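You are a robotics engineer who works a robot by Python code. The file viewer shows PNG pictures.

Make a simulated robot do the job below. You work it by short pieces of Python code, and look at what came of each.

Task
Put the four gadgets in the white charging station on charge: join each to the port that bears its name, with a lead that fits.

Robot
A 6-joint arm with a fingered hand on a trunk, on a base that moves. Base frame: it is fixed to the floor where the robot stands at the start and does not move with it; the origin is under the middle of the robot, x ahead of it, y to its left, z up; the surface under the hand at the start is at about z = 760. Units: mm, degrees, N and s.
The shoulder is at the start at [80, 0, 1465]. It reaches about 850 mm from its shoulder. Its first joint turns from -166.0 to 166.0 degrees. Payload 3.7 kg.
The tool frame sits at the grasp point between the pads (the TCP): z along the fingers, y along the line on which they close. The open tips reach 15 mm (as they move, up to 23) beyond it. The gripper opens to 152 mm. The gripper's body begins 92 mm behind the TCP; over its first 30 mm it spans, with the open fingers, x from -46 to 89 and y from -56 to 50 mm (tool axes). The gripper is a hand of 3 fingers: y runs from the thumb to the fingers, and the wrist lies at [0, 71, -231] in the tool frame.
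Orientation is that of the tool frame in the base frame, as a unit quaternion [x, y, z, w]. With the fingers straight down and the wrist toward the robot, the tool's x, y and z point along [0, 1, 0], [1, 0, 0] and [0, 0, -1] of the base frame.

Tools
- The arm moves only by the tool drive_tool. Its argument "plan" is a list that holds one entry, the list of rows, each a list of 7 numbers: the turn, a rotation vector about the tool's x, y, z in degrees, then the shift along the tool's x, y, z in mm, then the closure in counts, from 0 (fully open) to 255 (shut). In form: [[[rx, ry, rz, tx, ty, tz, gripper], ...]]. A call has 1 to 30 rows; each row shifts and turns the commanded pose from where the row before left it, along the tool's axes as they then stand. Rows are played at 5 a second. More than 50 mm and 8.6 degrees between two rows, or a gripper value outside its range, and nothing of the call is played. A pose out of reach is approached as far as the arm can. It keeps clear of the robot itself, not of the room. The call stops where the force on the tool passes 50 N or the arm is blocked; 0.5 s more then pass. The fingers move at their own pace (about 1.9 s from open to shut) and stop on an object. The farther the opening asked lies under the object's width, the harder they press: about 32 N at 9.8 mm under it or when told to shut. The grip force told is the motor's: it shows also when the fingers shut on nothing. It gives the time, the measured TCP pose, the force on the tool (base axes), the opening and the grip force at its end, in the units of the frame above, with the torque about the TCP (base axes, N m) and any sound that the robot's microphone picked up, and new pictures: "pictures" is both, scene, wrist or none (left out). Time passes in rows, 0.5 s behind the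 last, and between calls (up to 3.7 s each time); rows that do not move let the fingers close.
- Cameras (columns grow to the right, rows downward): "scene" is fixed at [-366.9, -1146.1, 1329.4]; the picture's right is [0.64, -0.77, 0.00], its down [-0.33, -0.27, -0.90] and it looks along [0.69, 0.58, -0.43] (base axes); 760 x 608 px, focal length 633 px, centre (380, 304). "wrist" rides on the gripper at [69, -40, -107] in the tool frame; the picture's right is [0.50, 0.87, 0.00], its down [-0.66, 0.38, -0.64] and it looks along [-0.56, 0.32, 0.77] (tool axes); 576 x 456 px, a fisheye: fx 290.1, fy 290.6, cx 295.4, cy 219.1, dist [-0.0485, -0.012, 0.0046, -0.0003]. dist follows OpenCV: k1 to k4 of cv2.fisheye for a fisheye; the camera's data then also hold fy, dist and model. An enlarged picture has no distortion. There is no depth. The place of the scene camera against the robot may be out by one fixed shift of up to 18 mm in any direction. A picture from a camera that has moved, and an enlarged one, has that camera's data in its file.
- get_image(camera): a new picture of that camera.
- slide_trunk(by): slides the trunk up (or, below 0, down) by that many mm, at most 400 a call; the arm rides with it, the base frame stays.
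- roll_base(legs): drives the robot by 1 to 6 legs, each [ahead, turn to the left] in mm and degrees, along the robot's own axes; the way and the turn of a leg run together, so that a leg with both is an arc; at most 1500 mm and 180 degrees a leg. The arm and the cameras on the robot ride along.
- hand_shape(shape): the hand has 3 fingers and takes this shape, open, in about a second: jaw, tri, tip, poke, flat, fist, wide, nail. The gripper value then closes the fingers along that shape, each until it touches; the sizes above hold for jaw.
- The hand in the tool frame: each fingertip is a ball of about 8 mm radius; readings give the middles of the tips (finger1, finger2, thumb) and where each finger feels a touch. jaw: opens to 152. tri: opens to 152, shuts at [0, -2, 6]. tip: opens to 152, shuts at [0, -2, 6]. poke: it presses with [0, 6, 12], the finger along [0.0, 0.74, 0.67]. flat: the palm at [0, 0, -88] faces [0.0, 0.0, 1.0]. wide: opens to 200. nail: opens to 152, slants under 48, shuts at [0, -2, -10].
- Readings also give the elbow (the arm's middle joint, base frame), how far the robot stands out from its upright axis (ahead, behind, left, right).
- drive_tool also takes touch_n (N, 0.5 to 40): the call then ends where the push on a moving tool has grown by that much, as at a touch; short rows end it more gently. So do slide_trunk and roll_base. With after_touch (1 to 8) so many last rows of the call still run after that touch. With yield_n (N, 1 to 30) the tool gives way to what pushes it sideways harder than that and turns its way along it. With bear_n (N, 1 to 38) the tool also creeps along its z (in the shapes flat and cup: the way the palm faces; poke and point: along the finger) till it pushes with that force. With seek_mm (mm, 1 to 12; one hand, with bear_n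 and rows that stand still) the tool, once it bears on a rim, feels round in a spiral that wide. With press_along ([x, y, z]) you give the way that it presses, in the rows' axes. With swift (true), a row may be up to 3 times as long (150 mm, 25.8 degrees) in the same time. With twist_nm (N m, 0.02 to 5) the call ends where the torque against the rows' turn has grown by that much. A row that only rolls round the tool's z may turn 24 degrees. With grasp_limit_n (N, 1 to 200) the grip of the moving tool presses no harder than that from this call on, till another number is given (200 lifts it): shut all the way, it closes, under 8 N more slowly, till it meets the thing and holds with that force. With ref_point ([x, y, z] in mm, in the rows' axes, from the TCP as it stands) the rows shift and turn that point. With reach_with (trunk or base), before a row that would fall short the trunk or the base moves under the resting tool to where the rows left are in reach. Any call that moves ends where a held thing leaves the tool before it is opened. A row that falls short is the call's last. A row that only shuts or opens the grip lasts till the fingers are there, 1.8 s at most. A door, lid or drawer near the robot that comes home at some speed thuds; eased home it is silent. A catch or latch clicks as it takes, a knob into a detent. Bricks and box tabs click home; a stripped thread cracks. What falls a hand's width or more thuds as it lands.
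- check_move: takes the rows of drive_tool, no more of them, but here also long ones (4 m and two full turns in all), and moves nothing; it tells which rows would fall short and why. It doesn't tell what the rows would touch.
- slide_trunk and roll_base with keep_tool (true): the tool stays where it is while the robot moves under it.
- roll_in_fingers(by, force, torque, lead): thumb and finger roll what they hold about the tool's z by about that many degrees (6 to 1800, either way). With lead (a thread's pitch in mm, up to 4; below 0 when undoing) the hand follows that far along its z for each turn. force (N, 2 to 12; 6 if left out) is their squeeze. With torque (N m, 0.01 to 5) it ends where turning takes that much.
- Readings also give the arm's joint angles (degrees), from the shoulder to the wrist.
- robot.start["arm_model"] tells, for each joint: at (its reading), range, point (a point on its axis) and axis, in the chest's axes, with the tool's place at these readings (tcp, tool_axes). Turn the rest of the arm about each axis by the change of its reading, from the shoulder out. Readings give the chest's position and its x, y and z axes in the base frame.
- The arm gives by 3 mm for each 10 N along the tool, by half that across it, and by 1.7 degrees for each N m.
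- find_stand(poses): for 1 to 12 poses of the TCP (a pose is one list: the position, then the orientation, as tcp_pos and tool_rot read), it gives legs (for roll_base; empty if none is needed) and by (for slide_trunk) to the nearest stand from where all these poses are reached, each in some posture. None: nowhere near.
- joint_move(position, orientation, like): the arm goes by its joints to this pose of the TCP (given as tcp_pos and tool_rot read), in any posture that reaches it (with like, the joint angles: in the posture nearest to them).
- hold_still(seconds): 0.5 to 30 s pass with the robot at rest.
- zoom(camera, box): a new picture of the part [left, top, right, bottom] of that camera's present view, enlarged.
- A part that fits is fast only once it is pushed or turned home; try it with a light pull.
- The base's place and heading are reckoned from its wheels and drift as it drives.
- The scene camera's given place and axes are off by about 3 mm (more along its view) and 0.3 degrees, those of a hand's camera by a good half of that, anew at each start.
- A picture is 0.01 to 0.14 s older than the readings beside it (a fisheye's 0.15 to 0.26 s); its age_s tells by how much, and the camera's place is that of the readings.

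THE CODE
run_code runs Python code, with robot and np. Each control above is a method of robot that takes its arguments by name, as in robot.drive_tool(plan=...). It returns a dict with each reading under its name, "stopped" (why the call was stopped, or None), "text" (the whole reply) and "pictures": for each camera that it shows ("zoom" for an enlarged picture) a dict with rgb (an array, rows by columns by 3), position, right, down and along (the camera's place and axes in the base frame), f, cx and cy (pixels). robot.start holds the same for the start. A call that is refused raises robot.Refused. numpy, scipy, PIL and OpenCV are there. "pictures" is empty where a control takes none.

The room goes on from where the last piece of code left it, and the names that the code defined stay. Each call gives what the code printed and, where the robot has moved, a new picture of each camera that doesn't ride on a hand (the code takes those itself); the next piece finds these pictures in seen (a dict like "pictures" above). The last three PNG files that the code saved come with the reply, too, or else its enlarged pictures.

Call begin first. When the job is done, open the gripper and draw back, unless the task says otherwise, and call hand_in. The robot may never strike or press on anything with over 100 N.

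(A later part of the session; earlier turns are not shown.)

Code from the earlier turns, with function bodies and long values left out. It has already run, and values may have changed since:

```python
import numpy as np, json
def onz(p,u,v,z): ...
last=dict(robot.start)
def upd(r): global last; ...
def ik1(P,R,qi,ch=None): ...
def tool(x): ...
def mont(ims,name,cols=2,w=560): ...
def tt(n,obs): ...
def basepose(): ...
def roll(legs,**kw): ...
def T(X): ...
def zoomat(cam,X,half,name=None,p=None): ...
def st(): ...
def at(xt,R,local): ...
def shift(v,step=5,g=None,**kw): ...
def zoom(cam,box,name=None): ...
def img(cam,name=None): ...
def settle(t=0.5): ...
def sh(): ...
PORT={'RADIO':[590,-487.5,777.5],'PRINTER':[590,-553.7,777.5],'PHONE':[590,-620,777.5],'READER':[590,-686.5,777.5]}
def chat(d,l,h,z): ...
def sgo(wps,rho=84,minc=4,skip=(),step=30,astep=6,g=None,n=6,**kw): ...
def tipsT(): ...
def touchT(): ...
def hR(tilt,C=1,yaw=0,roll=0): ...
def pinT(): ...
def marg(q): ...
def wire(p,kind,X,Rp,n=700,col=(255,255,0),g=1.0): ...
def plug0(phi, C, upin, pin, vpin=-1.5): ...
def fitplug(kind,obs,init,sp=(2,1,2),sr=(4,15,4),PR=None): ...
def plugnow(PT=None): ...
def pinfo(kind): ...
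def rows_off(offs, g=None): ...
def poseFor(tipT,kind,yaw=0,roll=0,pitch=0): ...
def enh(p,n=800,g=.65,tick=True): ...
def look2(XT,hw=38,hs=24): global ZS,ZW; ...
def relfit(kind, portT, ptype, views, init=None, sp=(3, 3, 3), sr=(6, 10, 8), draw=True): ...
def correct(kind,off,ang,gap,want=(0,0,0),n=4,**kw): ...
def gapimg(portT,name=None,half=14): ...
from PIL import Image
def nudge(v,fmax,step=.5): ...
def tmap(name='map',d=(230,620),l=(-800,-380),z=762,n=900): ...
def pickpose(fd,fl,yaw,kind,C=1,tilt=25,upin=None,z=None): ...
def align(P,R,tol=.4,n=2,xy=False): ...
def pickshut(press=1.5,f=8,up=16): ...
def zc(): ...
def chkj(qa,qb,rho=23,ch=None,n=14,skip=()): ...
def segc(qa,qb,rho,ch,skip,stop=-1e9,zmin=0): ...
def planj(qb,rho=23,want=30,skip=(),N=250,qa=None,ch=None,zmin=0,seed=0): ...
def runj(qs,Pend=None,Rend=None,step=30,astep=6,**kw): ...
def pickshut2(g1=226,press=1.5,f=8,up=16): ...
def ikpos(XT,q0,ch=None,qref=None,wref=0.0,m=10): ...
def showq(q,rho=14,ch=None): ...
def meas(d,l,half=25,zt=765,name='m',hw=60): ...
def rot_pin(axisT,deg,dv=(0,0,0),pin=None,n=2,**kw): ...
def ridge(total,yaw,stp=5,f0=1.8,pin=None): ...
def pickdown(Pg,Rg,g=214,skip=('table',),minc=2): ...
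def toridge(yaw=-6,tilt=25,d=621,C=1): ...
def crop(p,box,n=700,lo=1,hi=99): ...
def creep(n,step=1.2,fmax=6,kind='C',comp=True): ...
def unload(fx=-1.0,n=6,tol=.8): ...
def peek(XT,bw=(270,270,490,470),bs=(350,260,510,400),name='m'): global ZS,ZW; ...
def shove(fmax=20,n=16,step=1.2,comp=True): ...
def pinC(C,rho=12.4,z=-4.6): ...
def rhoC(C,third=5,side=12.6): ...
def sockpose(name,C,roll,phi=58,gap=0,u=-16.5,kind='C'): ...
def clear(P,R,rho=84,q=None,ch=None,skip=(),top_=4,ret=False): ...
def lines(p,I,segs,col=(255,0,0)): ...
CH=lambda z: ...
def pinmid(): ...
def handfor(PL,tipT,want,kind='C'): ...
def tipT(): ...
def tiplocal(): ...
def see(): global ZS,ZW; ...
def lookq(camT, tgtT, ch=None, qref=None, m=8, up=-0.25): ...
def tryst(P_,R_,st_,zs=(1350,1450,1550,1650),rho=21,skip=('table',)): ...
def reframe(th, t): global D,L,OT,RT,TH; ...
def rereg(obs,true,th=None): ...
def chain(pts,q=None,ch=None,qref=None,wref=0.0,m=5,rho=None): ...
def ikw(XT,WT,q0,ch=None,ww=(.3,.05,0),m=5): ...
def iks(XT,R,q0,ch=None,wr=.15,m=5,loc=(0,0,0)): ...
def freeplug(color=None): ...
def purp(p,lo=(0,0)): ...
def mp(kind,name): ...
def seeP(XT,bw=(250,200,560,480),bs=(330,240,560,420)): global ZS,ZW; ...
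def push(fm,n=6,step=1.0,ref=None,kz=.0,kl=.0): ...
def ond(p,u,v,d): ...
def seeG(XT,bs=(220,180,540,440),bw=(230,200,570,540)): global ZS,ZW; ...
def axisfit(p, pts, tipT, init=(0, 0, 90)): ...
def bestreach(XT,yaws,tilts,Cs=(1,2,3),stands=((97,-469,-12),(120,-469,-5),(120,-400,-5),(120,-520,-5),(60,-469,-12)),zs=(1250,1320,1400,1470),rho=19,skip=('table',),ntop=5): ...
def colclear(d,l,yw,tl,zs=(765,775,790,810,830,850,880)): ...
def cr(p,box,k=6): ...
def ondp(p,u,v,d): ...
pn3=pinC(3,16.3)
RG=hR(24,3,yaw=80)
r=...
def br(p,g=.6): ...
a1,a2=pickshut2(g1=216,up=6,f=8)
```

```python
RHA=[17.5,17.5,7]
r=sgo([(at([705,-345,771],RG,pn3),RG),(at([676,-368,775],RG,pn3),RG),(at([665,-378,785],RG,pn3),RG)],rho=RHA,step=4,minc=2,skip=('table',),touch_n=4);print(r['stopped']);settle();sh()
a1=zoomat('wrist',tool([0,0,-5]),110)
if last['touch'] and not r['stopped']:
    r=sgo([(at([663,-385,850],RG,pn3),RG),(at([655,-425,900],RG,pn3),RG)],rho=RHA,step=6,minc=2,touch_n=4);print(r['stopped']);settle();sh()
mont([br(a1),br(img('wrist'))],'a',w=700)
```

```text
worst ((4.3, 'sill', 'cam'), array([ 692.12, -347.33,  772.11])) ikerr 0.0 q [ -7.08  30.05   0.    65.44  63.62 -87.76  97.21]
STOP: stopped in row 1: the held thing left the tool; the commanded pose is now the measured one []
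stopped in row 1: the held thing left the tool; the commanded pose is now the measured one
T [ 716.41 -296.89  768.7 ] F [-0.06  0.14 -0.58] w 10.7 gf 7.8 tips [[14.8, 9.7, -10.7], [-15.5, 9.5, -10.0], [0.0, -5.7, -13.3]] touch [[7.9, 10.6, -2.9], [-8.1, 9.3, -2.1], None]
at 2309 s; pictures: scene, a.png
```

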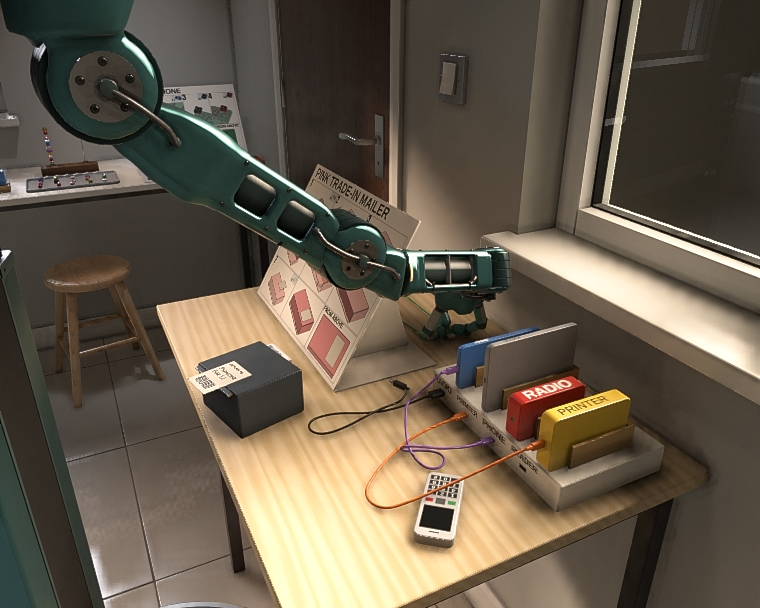

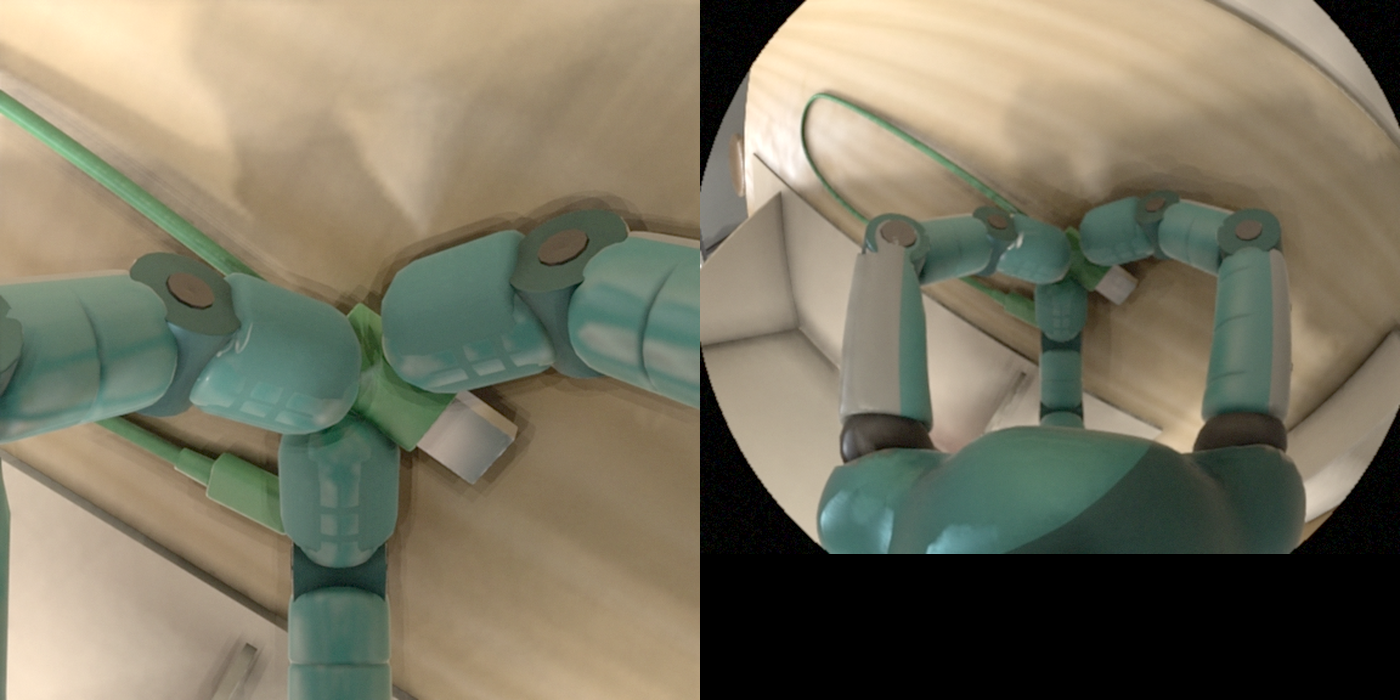

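```python
r=sgo([(at([705,-345,771],RG,pn3),RG)],rho=RHA,step=4,minc=2,skip=('table',),touch_n=4);print(r['stopped']);settle();sh()
a1=zoomat('wrist',tool([0,0,-5]),110);mont([br(a1),br(img('wrist'))],'a',w=700)
```

```text
worst ((6.1, 'sill', 'cam'), array([ 706.62, -335.83,  770.11])) ikerr 0.0 q [-11.21  40.28   0.    43.33  64.7  -78.84  88.27]
None
T [ 704.62 -335.7   771.5 ] F [-0.3  -0.25  0.17] w 10.7 gf 8.1 tips [[14.8, 9.7, -10.7], [-15.5, 9.5, -10.0], [0.0, -5.7, -13.3]] touch [[7.3, 9.4, -3.1], [-7.7, 10.9, -1.6], None]
at 2316 s; pictures: scene, a.png
```

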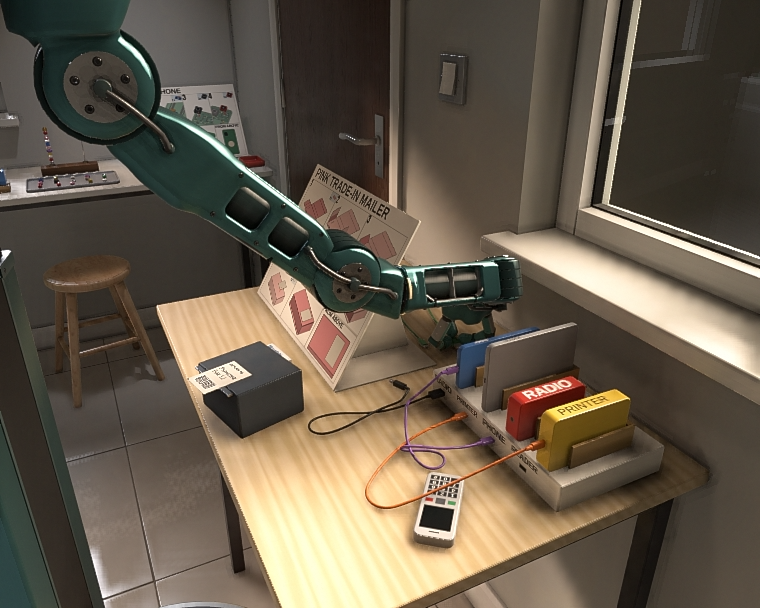

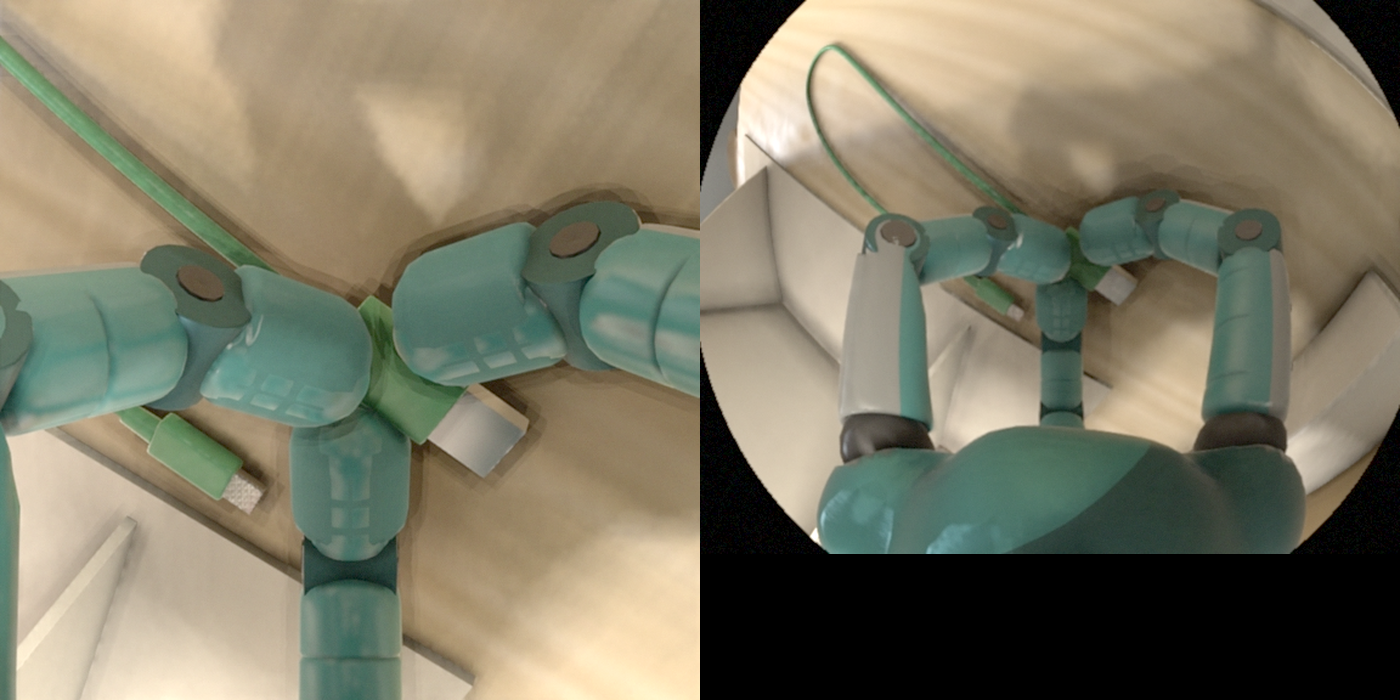

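```python
r=sgo([(at([676,-368,775],RG,pn3),RG),(at([665,-378,785],RG,pn3),RG)],rho=RHA,step=4,minc=2,skip=('table',),touch_n=4);print(r['stopped']);settle();sh()
if last['touch'] and not r['stopped']:
    r=sgo([(at([663,-385,850],RG,pn3),RG),(at([655,-425,900],RG,pn3),RG)],rho=RHA,step=6,minc=2,touch_n=4);print(r['stopped']);settle();sh()
a1=zoomat('wrist',tool([0,0,-5]),110)
mont([br(a1),br(img('wrist'))],'a',w=700)
```

```text
worst ((3.6, 'sill', 'cam'), array([ 695.62, -343.41,  772.37])) ikerr 0.0 q [ -7.09  30.07   0.    65.42  63.62 -87.75  97.21]
None
T [ 667.59 -369.04  782.2 ] F [-0.05  0.43 -0.43] w 10.7 gf 8.2 tips [[14.8, 9.7, -10.7], [-15.5, 9.5, -10.0], [0.0, -5.7, -13.3]] touch [[6.9, 10.1, -2.8], [-8.4, 10.0, -1.5], None]
worst ((9.9, 'sill', 'cam'), array([ 667.1 , -370.17,  793.35])) ikerr 0.0 q [  -1.16   32.96    0.     85.65   67.12 -102.7   115.86]
None
T [ 656.35 -414.99  900.8 ] F [-0.08 -0.25 -0.35] w 10.7 gf 7.5 tips [[14.8, 9.7, -10.7], [-15.5, 9.5, -10.0], [0.0, -5.7, -13.3]] touch [[8.2, 10.9, -3.5], [-8.5, 9.9, -1.4], None]
at 2332 s; pictures: scene, a.png
```

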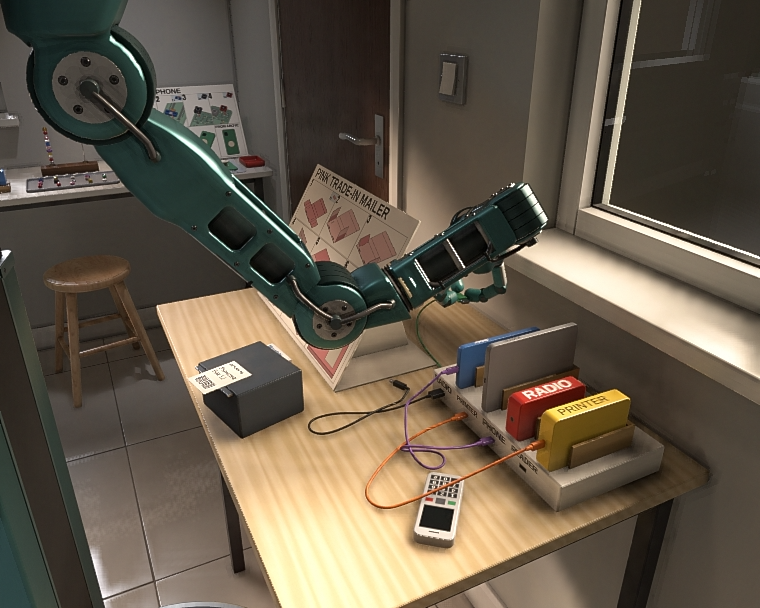

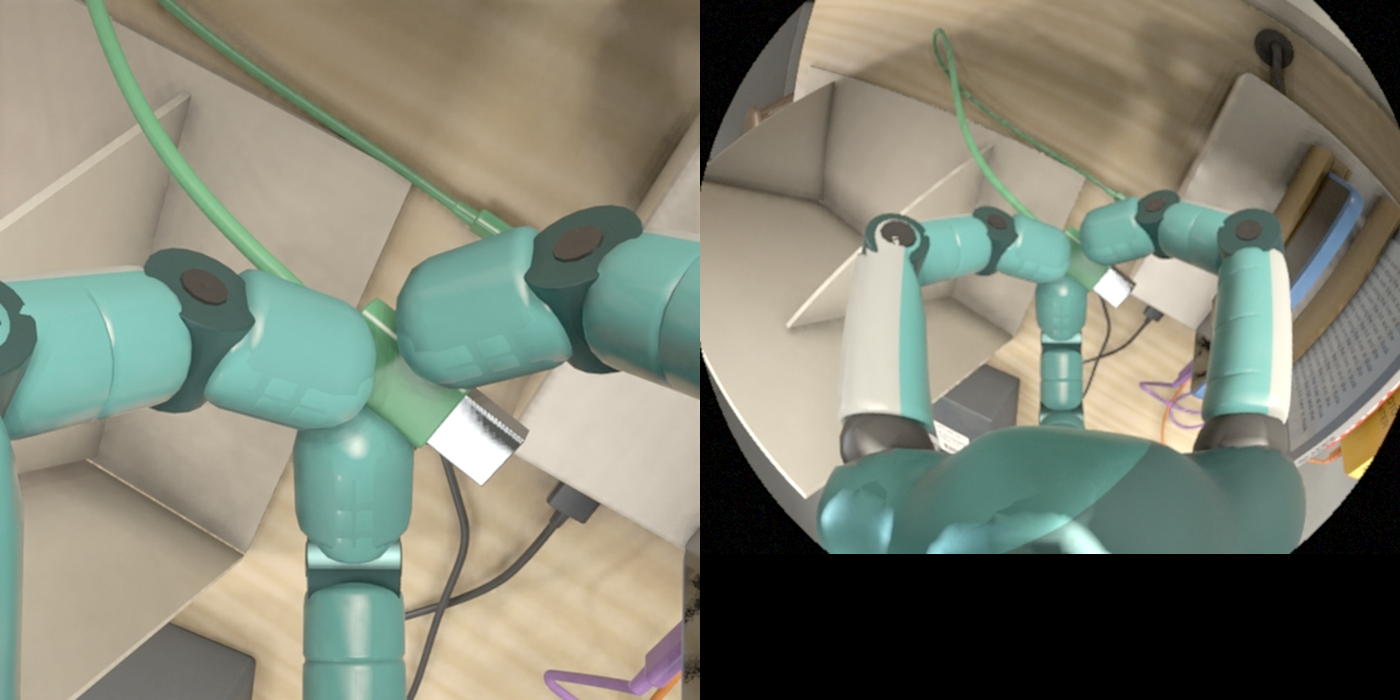

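```python
print(last['trunk travel left (down, up)'])
r=upd(robot.slide_trunk(by=110,touch_n=5));print(r['stopped']);settle();sh()
s1_=zoom('scene',[330,130,590,338+60])
if not r['stopped']:
    r=upd(robot.slide_trunk(by=min(112,last['trunk travel left (down, up)'][1]-2),touch_n=5));print(r['stopped']);settle();sh()
mont([s1_,img('wrist')],'a',w=700)
```

```text
[-616.0, 224.0]
None
T [ 656.55 -415.46 1010.6 ] F [-0.19 -0.04 -0.32] w 10.7 gf 8.2 tips [[14.8, 9.7, -10.7], [-15.5, 9.5, -10.0], [0.0, -5.7, -13.3]] touch [[7.6, 10.4, -2.9], [-8.0, 9.6, -2.5], None]
None
T [ 657.09 -414.84 1122.  ] F [-0.16 -0.14  0.18] w 10.7 gf 8.3 tips [[14.8, 9.7, -10.7], [-15.5, 9.5, -10.0], [0.0, -5.7, -13.3]] touch [[7.5, 9.5, -3.6], [-8.7, 9.6, -2.9], None]
at 2353 s; pictures: scene, a.png
```

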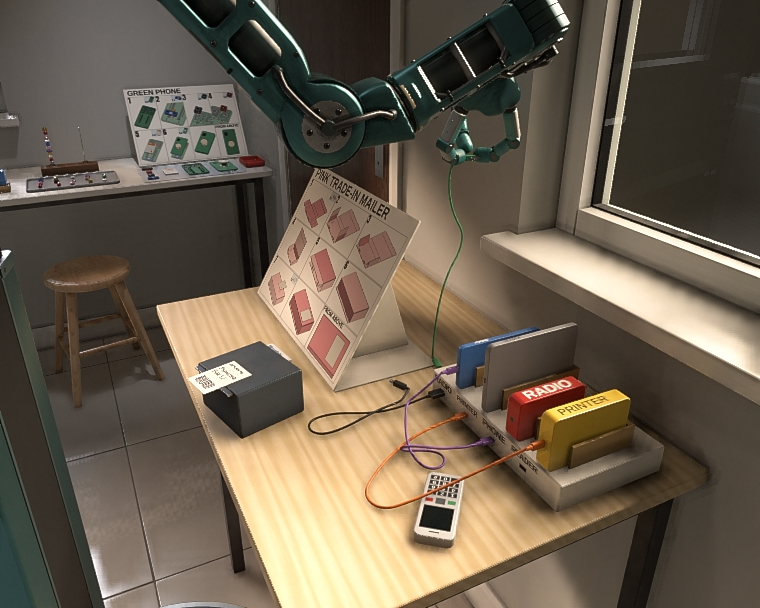

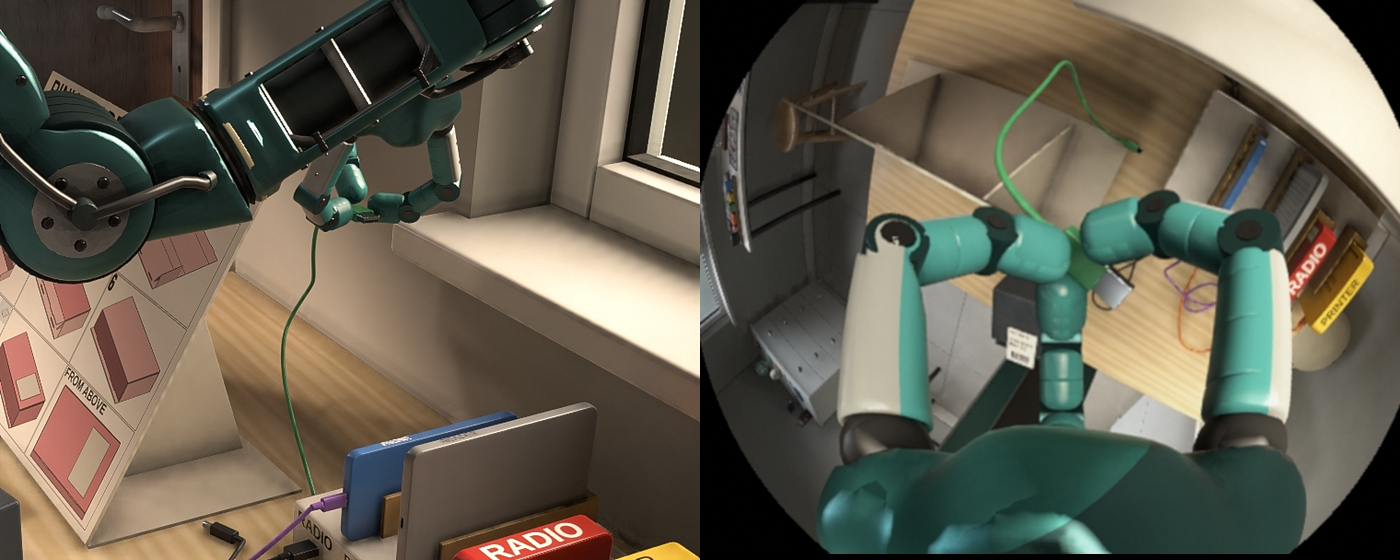

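```python
bp=basepose()
for back in (0,70):
  s_=(bp[0]-back*.978,bp[1]+back*.208,bp[2]);ch=chat(*s_,1476)
  for x in ([330,-600,764],[330,-660,764],[330,-730,764]):
    row=[]
    for yw in (80,110,140):
      for tl in (8,15,22):
        Rr=hR(tl,3,yaw=yw);q,e=ik1(at(x,Rr,pn3),Rr,np.array([40,0,0,70,20,-100,80.]),ch)
        row.append('%d/%d:%s'%(yw,tl,round(marg(q)) if e<1 else 'x'))
    print(back,x[:2],row,q.round())
```

```text
0 [330, -600] ['80/8:16', '80/15:13', '80/22:14', '110/8:10', '110/15:10', '110/22:x', '140/8:7', '140/15:9', '140/22:x'] [  26.   26.    0.   13.    2. -100.    1.]
0 [330, -660] ['80/8:16', '80/15:18', '80/22:x', '110/8:13', '110/15:x', '110/22:x', '140/8:13', '140/15:x', '140/22:x'] [  33.   29.    0.   13.   -5. -101.   -4.]
0 [330, -730] ['80/8:x', '80/15:x', '80/22:x', '110/8:x', '110/15:x', '110/22:x', '140/8:x', '140/15:x', '140/22:x'] [  40.   33.    0.   13.  -11. -101.   -9.]
70 [330, -600] ['80/8:24', '80/15:24', '80/22:x', '110/8:19', '110/15:x', '110/22:x', '140/8:11', '140/15:x', '140/22:x'] [  21.   31.    0.   13.    6. -101.    5.]
70 [330, -660] ['80/8:11', '80/15:x', '80/22:x', '110/8:x', '110/15:x', '110/22:x', '140/8:x', '140/15:x', '140/22:x'] [  28.   33.    0.   13.   -0. -102.   -0.]
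70 [330, -730] ['80/8:x', '80/15:x', '80/22:x', '110/8:x', '110/15:x', '110/22:x', '140/8:x', '140/15:x', '140/22:x'] [  35.   36.    0.   13.   -6. -101.   -5.]
at 2353 s; pictures: none, as the robot has not moved
```

```python
for x in ([330,-600,764],[330,-680,764],[335,-735,764]):
    row=[]
    for yw in (80,110,140):
      for tl in (8,15,22):
        Rr=hR(tl,3,yaw=yw);bst=(-1,0)
        for z_ in (1380,1410,1440):
            q,e=ik1(at(x,Rr,pn3),Rr,np.array([40,0,0,70,20,-100,80.]),chat(*bp,z_))
            if e<1 and marg(q)>bst[0]: bst=(round(marg(q)),z_,q.round())
        row.append('%d/%d:%s@%d'%(yw,tl,bst[0],bst[1]))
    print(x[:2],row)
q=np.array(last['joint angles']);print(q)
for x in ([640,-440,1190],[540,-445,1200],[460,-480,1200],[440,-520,1170],[400,-530,1080],[340,-560,1000],[310,-610,920],[305,-670,840],[325,-720,780]):
    q=iks(x,hR(15,3,yaw=90),q,loc=pn3);showq(q,17)
```

```text
[330, -600] ['80/8:8@1440', '80/15:4@1440', '80/22:1@1440', '110/8:0@1440', '110/15:-1@0', '110/22:-1@0', '140/8:-1@0', '140/15:-1@0', '140/22:-1@0']
[330, -680] ['80/8:7@1440', '80/15:6@1440', '80/22:11@1440', '110/8:2@1440', '110/15:4@1440', '110/22:-1@0', '140/8:1@1440', '140/15:4@1440', '140/22:-1@0']
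[335, -735] ['80/8:12@1440', '80/15:3@1410', '80/22:-1@0', '110/8:12@1440', '110/15:7@1410', '110/22:-1@0', '140/8:11@1440', '140/15:5@1410', '140/22:-1@0']
[  -1.4   32.9    0.    85.9   66.8 -102.7  115.9]
[   0.   36.    0.   98.   70. -110.  126.] T [ 641. -431. 1189.] z [ 0.12  0.37 -0.92] c1 [ 0.8  -0.59 -0.13] [(93.6, 'wall', 'cam')]
[   9.   21.    0.  124.   82. -110.  137.] T [ 542. -436. 1200.] z [ 0.19  0.46 -0.87] c1 [ 0.77 -0.62 -0.16] [(183.7, 'sign', 'f1.0.0.0')]
[  26.    9.    0.  140.   94. -110.  140.] T [ 463. -471. 1201.] z [ 0.31  0.49 -0.81] c1 [ 0.68 -0.72 -0.17] [(229.0, 'sign', 'f1.0.0.0')]
[  38.   -0.    0.  142.   91. -110.  130.] T [ 445. -512. 1171.] z [ 0.43  0.4  -0.81] c1 [ 0.52 -0.84 -0.14] [(237.1, 'sign', 'f3.0.0.0')]
[  40.  -17.    0.  142.   71. -110.  106.] T [ 406. -523. 1079.] z [ 0.4   0.18 -0.9 ] c1 [ 0.4  -0.92 -0.  ] [(211.1, 'sign', 'f3.0.1.0')]
[  29.  -27.    0.  140.   37. -110.   74.] T [ 343. -553.  994.] z [ 0.21 -0.21 -0.96] c1 [ 0.65 -0.7   0.29] [(184.4, 'disp2', 'f3.0.1.0')]
[  42.  -23.    0.  121.   28. -110.   53.] T [ 312. -603.  914.] z [ 0.1  -0.23 -0.97] c1 [ 0.73 -0.64  0.23] [(141.4, 'bar', 'f3.1.1.0')]
[  52.   -8.    0.   92.   23. -110.   36.] T [ 306. -662.  834.] z [ 0.05 -0.11 -0.99] c1 [ 0.78 -0.61  0.11] [(74.1, 'table', 'f3.0.0.0')]
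[  54.   20.    0.   38.   19. -101.   21.] T [ 325. -711.  776.] z [ 0.03  0.11 -0.99] c1 [ 0.85 -0.52 -0.03] [(16.5, 'table', 'f2.0.0.0')]
at 2353 s; pictures: none, as the robot has not moved
```

```python
for C_ in (1,3,2):
  for tl in (40,50,58):
    for gp in (0,-12):
        Rr=hR(tl,C_);Pp=at(np.array(PORT['READER'])+[-29-gp,0,0],Rr,pinC(C_,16.3,-8))
        print(C_,tl,gp,clear(Pp,Rr,rhoC(C_,7,16.3))[:3],tryst(Pp,Rr,bp,zs=(1300,1400),rho=16)[:1] if gp==0 else '')
```

```text
1 40 0 [(-0.5, 'station', 'f1.0.1.0'), (8.5, 'table', 'f3.0.1.0'), (10.1, 'gRADIO', 'f1.1.1.0')] [((-3.0, 'station', 'f1.0.0.7'), 1400, array([ 31.,  18.,   0.,  54.,  35., -88.,  -2.]), 27)]
1 40 -12 [(-10.1, 'station', 'f1.0.0.7'), (7.5, 'gRADIO', 'f1.1.1.0'), (8.5, 'table', 'f3.0.1.0')] 
1 50 0 [(5.9, 'table', 'f3.0.1.0'), (6.0, 'station', 'f1.0.1.0'), (14.5, 'gRADIO', 'f1.0.1.0')] [((3.7, 'station', 'f1.0.0.7'), 1400, array([ 35.,  16.,   0.,  53.,  42., -83., -13.]), 32)]
1 50 -12 [(-5.3, 'station', 'f1.0.0.7'), (5.9, 'table', 'f3.0.1.0'), (9.0, 'gRADIO', 'f1.0.1.0')] 
1 58 0 [(3.8, 'table', 'f3.0.1.0'), (8.5, 'handset', 'f3.2.0.3'), (10.6, 'station', 'f1.0.0.7')] [((7.9, 'station', 'f1.0.0.3'), 1300, array([ 38.,   8.,   0.,  82.,  47., -97.,  -5.]), 18)]
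1 58 -12 [(-1.1, 'station', 'f1.0.0.7'), (3.8, 'table', 'f3.0.1.0'), (10.3, 'handset', 'palm')] 
3 40 0 [(-0.5, 'station', 'f3.0.1.0'), (8.5, 'table', 'f1.0.1.0'), (10.1, 'gRADIO', 'f3.1.1.0')] [((-3.0, 'station', 'f3.0.0.7'), 1300, array([ 34.,  -2.,   0.,  89.,  79., -46.,  95.]), 58)]
3 40 -12 [(-10.1, 'station', 'f3.0.0.7'), (7.5, 'gRADIO', 'f3.1.1.0'), (8.5, 'table', 'f1.0.1.0')] 
3 50 0 [(5.9, 'table', 'f1.0.1.0'), (6.0, 'station', 'f3.0.1.0'), (14.5, 'gRADIO', 'f3.0.1.0')] [((3.7, 'station', 'f3.0.0.7'), 1300, array([ 37.,  -3.,   0.,  82., 100., -50.,  75.]), 63)]
3 50 -12 [(-5.3, 'station', 'f3.0.0.7'), (5.9, 'table', 'f1.0.1.0'), (9.0, 'gRADIO', 'f3.0.1.0')] 
3 58 0 [(3.8, 'table', 'f1.0.1.0'), (8.5, 'handset', 'f2.2.0.3'), (10.6, 'station', 'f3.0.0.7')] [((7.9, 'station', 'f3.0.0.3'), 1300, array([ 39.,  -2.,   0.,  74., 113., -56.,  62.]), 51)]
3 58 -12 [(-1.1, 'station', 'f3.0.0.7'), (3.8, 'table', 'f1.0.1.0'), (10.3, 'handset', 'palm')] 
2 40 0 [(-0.5, 'station', 'f2.0.1.0'), (8.5, 'table', 'f3.0.1.0'), (10.1, 'gRADIO', 'f2.1.1.0')] [((-3.0, 'station', 'f2.0.0.7'), 1300, array([ 15.,   2.,   0.,  99., -24., -72., -73.]), 43)]
2 40 -12 [(-10.1, 'station', 'f2.0.0.7'), (7.5, 'gRADIO', 'f2.1.1.0'), (8.5, 'table', 'f3.0.1.0')] 
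2 50 0 [(-10.5, 'handset', 'cam'), (5.9, 'table', 'f3.0.1.0'), (6.0, 'station', 'f2.0.1.0')] [((-10.5, 'handset', 'cam'), 1300, array([ 18.,  -3.,   0., 100., -20., -59., -70.]), 47)]
2 50 -12 [(-10.5, 'handset', 'cam'), (-5.3, 'station', 'f2.0.0.7'), (5.9, 'table', 'f3.0.1.0')] 
2 58 0 [(-18.5, 'handset', 'cam'), (-11.1, 'table', 'cam'), (10.6, 'station', 'f2.0.0.7')] [((-18.5, 'handset', 'cam'), 1300, array([ 20.,  -6.,   0.,  98., -17., -48., -68.]), 49)]
2 58 -12 [(-24.4, 'handset', 'cam'), (-11.1, 'table', 'cam'), (-1.1, 'station', 'f2.0.0.7')]
at 2353 s; pictures: none, as the robot has not moved
```

```python
q=np.array(last['joint angles']);RL=hR(15,3,yaw=90)
q1=iks([630,-440,1185],RL,q,loc=pn3);runj([q1],step=10,astep=3);settle();sh()
roll([[-60,0]],keep_tool=True);settle();sh();st()
LAY=[[520,-445,1190],[485,-490,1185],[470,-505,1140],[400,-520,1070],[335,-545,990],[300,-600,915],[295,-665,850],[320,-705,800],[330,-715,778]]
def laypath(pts,ch=None):
    q=np.array(last['joint angles']);out=[]
    for i,x in enumerate(pts):
        s_=i/(len(pts)-1);q=iks(x,hR(15-7*s_,3,yaw=90+25*s_),q,ch,loc=pn3,m=7);showq(q,17,ch);out.append(q)
    return out
QL=laypath(LAY)
```

```text
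T [ 631.7  -431.21 1183.9 ] F [ 0.22  0.26 -0.04] w 10.7 gf 7.4 tips [[14.8, 9.7, -10.7], [-15.5, 9.5, -10.0], [0.0, -5.7, -13.3]] touch [[7.7, 10.0, -2.8], [-8.4, 10.5, -3.1], None]
roll None [  40.26 -459.99  -12.1 ]
T [ 632.28 -431.17 1184.5 ] F [-0.23 -0.02  0.27] w 10.7 gf 7.9 tips [[14.8, 9.7, -10.7], [-15.5, 9.5, -10.0], [0.0, -5.7, -13.3]] touch [[7.9, 10.3, -2.6], [-7.8, 10.2, -2.5], None]
T [ 632.28 -431.17 1184.5 ] zdir [ 0.12  0.37 -0.92] ydir [-0.12 -0.91 -0.39] F [-0.53  0.24 -0.5 ] w 10.7 gf 7.9 q [0.7, 42.3, 0.0, 82.6, 68.0, -106.6, 117.0]
[   8.   24.    0.  116.   78. -108.  131.] T [ 522. -436. 1190.] z [ 0.21  0.44 -0.87] c1 [ 0.75 -0.65 -0.15] [(180.5, 'sign', 'f1.0.0.0')]
[  19.   17.    0.  124.   83. -108.  128.] T [ 488. -481. 1185.] z [ 0.33  0.44 -0.84] c1 [ 0.69 -0.72 -0.1 ] [(210.4, 'sign', 'f1.0.0.0')]
[  21.    9.    0.  126.   76. -108.  117.] T [ 474. -496. 1140.] z [ 0.39  0.33 -0.86] c1 [ 0.65 -0.76  0.  ] [(191.0, 'sign', 'f3.0.0.0')]
[  19.  -10.    0.  138.   54. -108.   94.] T [ 404. -512. 1067.] z [ 0.42 -0.01 -0.91] c1 [ 0.63 -0.72  0.3 ] [(201.6, 'sign', 'f3.0.1.0')]
[  19.  -20.    0.  133.   36. -108.   70.] T [ 337. -538.  984.] z [ 0.29 -0.2  -0.94] c1 [ 0.76 -0.54  0.35] [(165.0, 'disp2', 'f3.0.1.0')]
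[  30.  -19.    0.  117.   24. -108.   47.] T [ 301. -593.  908.] z [ 0.19 -0.27 -0.94] c1 [ 0.87 -0.4   0.29] [(121.1, 'bar', 'f3.1.1.0')]
[  39.   -6.    0.   93.   16. -108.   28.] T [ 294. -658.  843.] z [ 0.12 -0.22 -0.97] c1 [ 0.94 -0.29  0.19] [(80.5, 'table', 'f3.0.0.0')]
[  41.   21.    0.   43.   12. -105.   14.] T [ 317. -697.  796.] z [-0.    0.04 -1.  ] c1 [ 0.99 -0.16 -0.01] [(36.7, 'table', 'f2.0.0.0')]
[ 40.  29.   0.  23.   9. -90.  10.] T [ 327. -708.  773.] z [ 0.02 -0.   -1.  ] c1 [ 0.99 -0.1   0.02] [(14.6, 'table', 'f2.0.0.0')]
at 2361 s; pictures: scene
```

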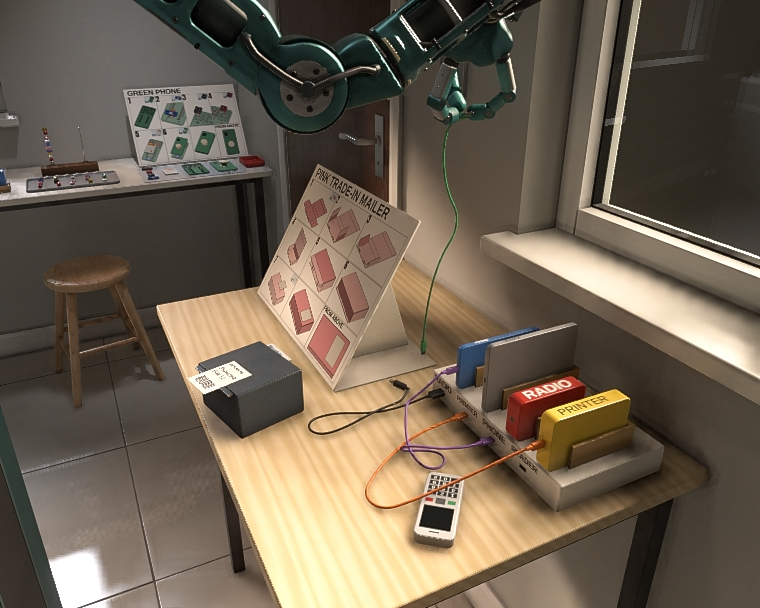

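```python
LAY[0]=[540,-470,1190];LAY[1]=[485,-500,1185]
q=np.array(last['joint angles']);qa_=iks([620,-465,1190],RL,q,loc=pn3,m=7);QL=laypath(LAY)
runj([qa_,QL[0],QL[1]],step=8,astep=3);settle(1.5);sh()
Sc=img('scene');W=img('wrist');mont([zoom('scene',[280,280,480,440]),W],'a',w=700)
```

```text
[  10.   27.    0.  111.   78. -108.  128.] T [ 543. -461. 1190.] z [ 0.23  0.43 -0.87] c1 [ 0.73 -0.67 -0.14] [(184.7, 'sign', 'f1.0.0.0')]
[  21.   17.    0.  123.   84. -108.  127.] T [ 488. -491. 1185.] z [ 0.34  0.43 -0.83] c1 [ 0.68 -0.73 -0.1 ] [(215.1, 'sign', 'f3.0.0.0')]
[  21.    9.    0.  126.   76. -108.  117.] T [ 474. -496. 1140.] z [ 0.39  0.33 -0.86] c1 [ 0.65 -0.76  0.  ] [(191.0, 'sign', 'f3.0.0.0')]
[  19.  -10.    0.  138.   54. -108.   94.] T [ 404. -512. 1067.] z [ 0.42 -0.01 -0.91] c1 [ 0.63 -0.72  0.3 ] [(201.6, 'sign', 'f3.0.1.0')]
[  19.  -20.    0.  133.   36. -108.   70.] T [ 337. -538.  984.] z [ 0.29 -0.2  -0.94] c1 [ 0.76 -0.54  0.35] [(165.0, 'disp2', 'f3.0.1.0')]
[  30.  -19.    0.  117.   24. -108.   47.] T [ 301. -593.  908.] z [ 0.19 -0.27 -0.94] c1 [ 0.87 -0.4   0.29] [(121.1, 'bar', 'f3.1.1.0')]
[  39.   -6.    0.   93.   16. -108.   28.] T [ 294. -658.  843.] z [ 0.12 -0.22 -0.97] c1 [ 0.94 -0.29  0.19] [(80.5, 'table', 'f3.0.0.0')]
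[  41.   21.    0.   43.   12. -105.   14.] T [ 317. -697.  796.] z [-0.    0.04 -1.  ] c1 [ 0.99 -0.16 -0.01] [(36.7, 'table', 'f2.0.0.0')]
[ 40.  29.   0.  23.   9. -90.  10.] T [ 327. -708.  773.] z [ 0.02 -0.   -1.  ] c1 [ 0.99 -0.1   0.02] [(14.6, 'table', 'f2.0.0.0')]
T [ 487.63 -491.89 1184.2 ] F [ 0.03  0.08 -0.02] w 10.7 gf 7.8 tips [[14.8, 9.7, -10.7], [-15.5, 9.5, -10.0], [0.0, -5.7, -13.3]] touch [[8.1, 10.2, -3.9], [-7.9, 9.4, -2.7], None]
at 2373 s; pictures: scene, a.png
```

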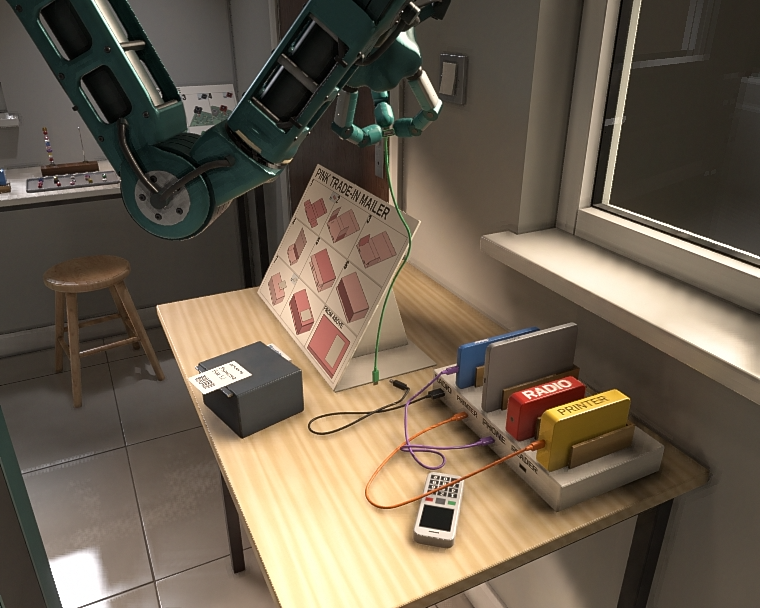

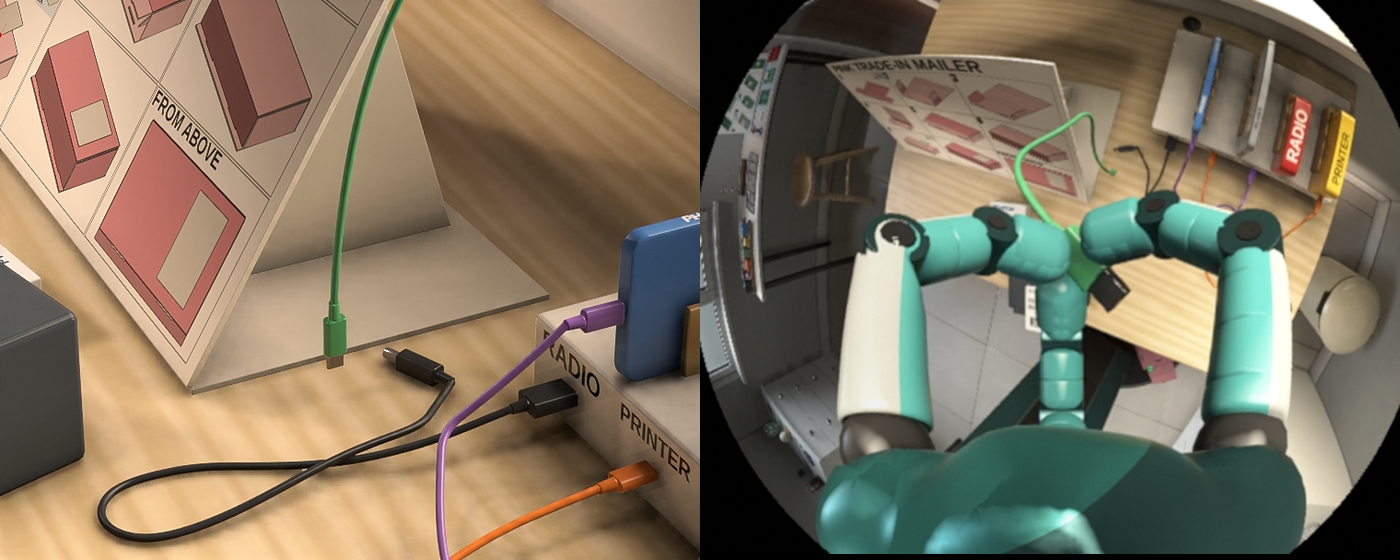

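```python
xC=tt('C tip',[(Sc,376,385.5),(W,(1114-700)*576/700,174*576/700)]);print(xC-T(tool(pn3)))
```

```text
C tip [ 507.21 -419.09  775.77] [0.73, 0.73]
[  22.98   81.51 -408.05]
at 2373 s; pictures: none, as the robot has not moved
```

```python
LAY=[[470,-530,1200],[440,-595,1200],[430,-600,1160],[385,-605,1100],[335,-620,1010],[305,-650,920],[300,-690,850],[322,-712,800],[330,-718,780]]
QL=laypath(LAY)
runj(QL[:2],step=8,astep=3);settle(1.0)
Sc=img('scene');W=img('wrist');mont([zoom('scene',[280,300,480,460]),W],'a',w=700)
```

```text
[  28.   17.    0.  125.   89. -108.  130.] T [ 474. -522. 1201.] z [ 0.39  0.44 -0.81] c1 [ 0.62 -0.77 -0.12] [(247.4, 'sign', 'f3.0.0.0')]
[  42.   14.    0.  127.   93. -108.  125.] T [ 445. -587. 1201.] z [ 0.53  0.37 -0.77] c1 [ 0.49 -0.87 -0.08] [(287.9, 'bar', 'upper')]
[  42.    6.    0.  131.   84. -108.  114.] T [ 436. -593. 1160.] z [ 0.56  0.21 -0.8 ] c1 [ 0.42 -0.9   0.06] [(268.1, 'label', 'upper')]
[  42.  -10.    0.  140.   64. -108.   88.] T [ 391. -598. 1097.] z [ 0.55 -0.11 -0.83] c1 [ 0.38 -0.85  0.36] [(261.8, 'label', 'upper')]
[  31.  -19.    0.  135.   32. -108.   59.] T [ 338. -614. 1003.] z [ 0.34 -0.37 -0.86] c1 [ 0.69 -0.52  0.5 ] [(211.1, 'bar', 'f3.1.1.0')]
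[  36.  -15.    0.  115.   21. -108.   39.] T [ 306. -644.  913.] z [ 0.22 -0.34 -0.91] c1 [ 0.85 -0.39  0.35] [(145.9, 'table', 'f3.0.1.0')]
[  42.   -3.    0.   89.   14. -108.   25.] T [ 299. -683.  843.] z [ 0.13 -0.23 -0.96] c1 [ 0.94 -0.29  0.19] [(80.2, 'table', 'f3.0.0.0')]
[  42.   22.    0.   40.   11. -103.   14.] T [ 319. -704.  796.] z [ 0.    0.04 -1.  ] c1 [ 0.99 -0.16 -0.  ] [(36.7, 'table', 'f2.0.0.0')]
[ 40.  29.   0.  22.   9. -90.  10.] T [ 327. -711.  775.] z [ 0.02  0.   -1.  ] c1 [ 1.   -0.1   0.02] [(16.6, 'table', 'f2.0.0.0')]
at 2382 s; pictures: scene, a.png
```

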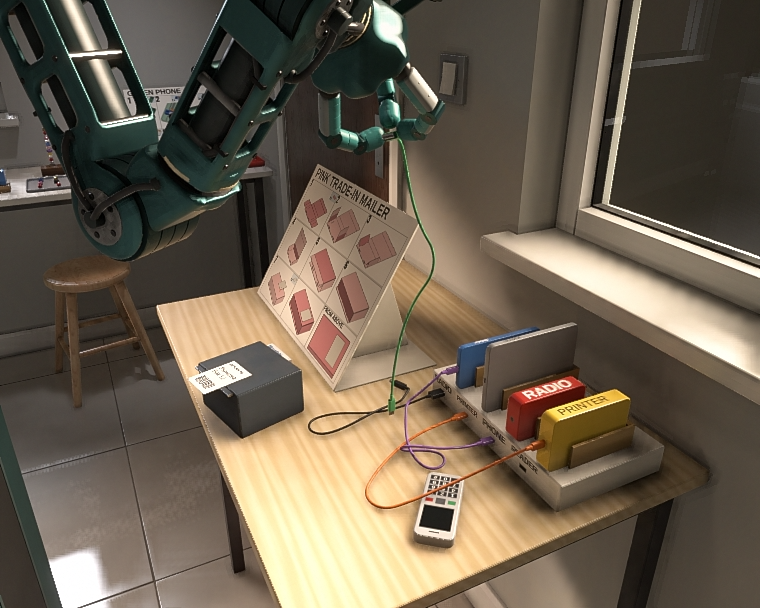

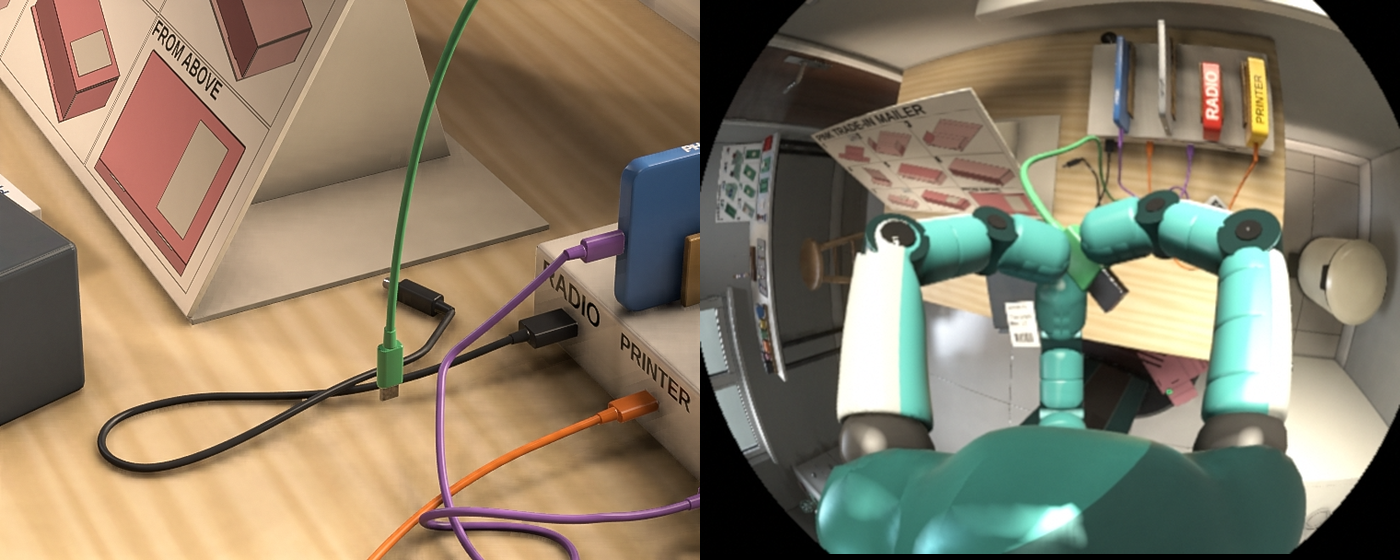

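```python
print(T(onz(Sc,391.3,414.5,790)))
LAY=[[410,-612,1195],[405,-615,1160],[375,-620,1100],[335,-630,1010],[305,-655,920],[300,-690,850],[322,-712,800],[330,-718,780]]
QL=laypath(LAY)
runj(QL[:3],step=8,astep=3);settle(.5);s1_=zoom('scene',[280,330,500,506]);sh()
runj(QL[3:4],step=8,astep=3);settle(.5);sh()
mont([s1_,zoom('scene',[280,330,500,506])],'a',w=700)
```

```text
[ 482.29 -518.2   790.  ]
[  50.   10.    0.  131.   95. -108.  125.] T [ 416. -605. 1197.] z [ 0.57  0.32 -0.75] c1 [ 0.4  -0.91 -0.09] [(282.0, 'bar', 'upper')]
[  49.    3.    0.  135.   85. -108.  113.] T [ 412. -608. 1160.] z [ 0.59  0.15 -0.79] c1 [ 0.33 -0.94  0.07] [(264.8, 'label', 'upper')]
[  47.  -10.    0.  140.   65. -108.   88.] T [ 382. -614. 1098.] z [ 0.55 -0.14 -0.83] c1 [ 0.32 -0.87  0.36] [(261.7, 'label', 'upper')]
[  34.  -18.    0.  134.   32. -108.   59.] T [ 339. -624. 1003.] z [ 0.34 -0.38 -0.86] c1 [ 0.66 -0.56  0.5 ] [(217.3, 'bar', 'f3.1.1.0')]
[  38.  -14.    0.  114.   22. -108.   40.] T [ 306. -649.  913.] z [ 0.21 -0.34 -0.91] c1 [ 0.84 -0.41  0.35] [(146.3, 'table', 'f3.0.1.0')]
[  42.   -3.    0.   89.   15. -108.   26.] T [ 299. -683.  843.] z [ 0.13 -0.23 -0.97] c1 [ 0.93 -0.31  0.19] [(80.4, 'table', 'f3.0.0.0')]
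[  42.   23.    0.   40.   12. -103.   14.] T [ 319. -704.  796.] z [ 0.    0.04 -1.  ] c1 [ 0.99 -0.16 -0.  ] [(36.7, 'table', 'f2.0.0.0')]
[ 40.  29.   0.  22.   9. -90.  10.] T [ 327. -711.  775.] z [ 0.02  0.   -1.  ] c1 [ 0.99 -0.1   0.02] [(16.6, 'table', 'f2.0.0.0')]
T [ 381.7  -613.36 1099.3 ] F [-0.01 -0.16  0.18] w 10.7 gf 7.5 tips [[14.8, 9.7, -10.7], [-15.5, 9.5, -10.0], [0.0, -5.7, -13.3]] touch [[8.0, 9.8, -3.1], [-8.3, 9.8, -3.5], None]
T [ 337.74 -625.5  1002.4 ] F [ 0.61 -0.31 -0.22] w 10.7 gf 8.1 tips [[14.8, 9.7, -10.7], [-15.5, 9.5, -10.0], [0.0, -5.7, -13.3]] touch [[8.1, 10.6, -3.2], [-9.1, 9.9, -2.8], None]
at 2398 s; pictures: scene, a.png
```

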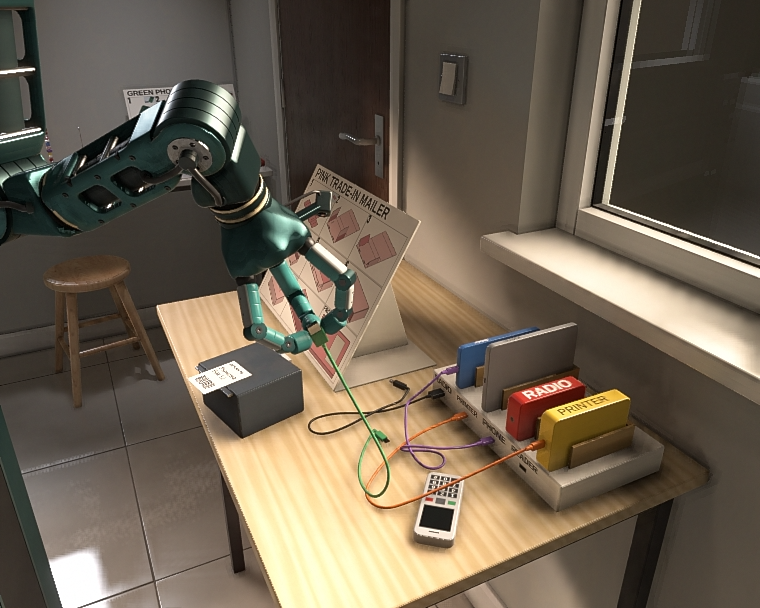

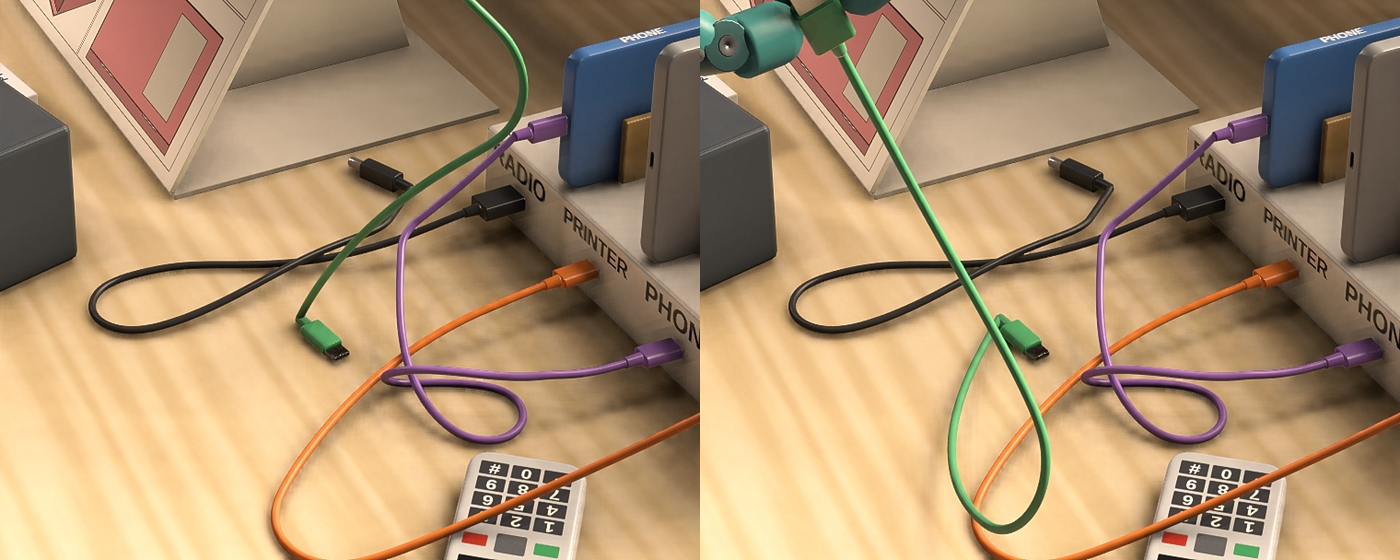

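```python
runj(QL[4:5],step=8,astep=3);settle(.5);s1_=zoom('scene',[260,370,500,562]);sh()
runj(QL[5:6],step=8,astep=3);settle(.5);sh()
mont([s1_,zoom('scene',[260,390,500,582]),img('wrist')],'a',w=700)
```

```text
T [ 306.84 -649.04  912.7 ] F [-0.26 -0.15  0.02] w 10.7 gf 8.4 tips [[15.4, 7.6, -9.9], [-15.5, 9.5, -10.0], [0.0, -5.7, -13.3]] touch [[8.1, 10.6, -3.2], [-8.4, 10.2, -3.6], None]
T [ 299.18 -683.8   844.1 ] F [-0.19 -0.11  0.06] w 10.7 gf 8.0 tips [[15.4, 7.6, -9.9], [-15.5, 9.5, -10.0], [0.0, -5.7, -13.3]] touch [[8.0, 10.3, -2.5], [-7.9, 10.6, -3.5], None]
at 2410 s; pictures: scene, a.png
```

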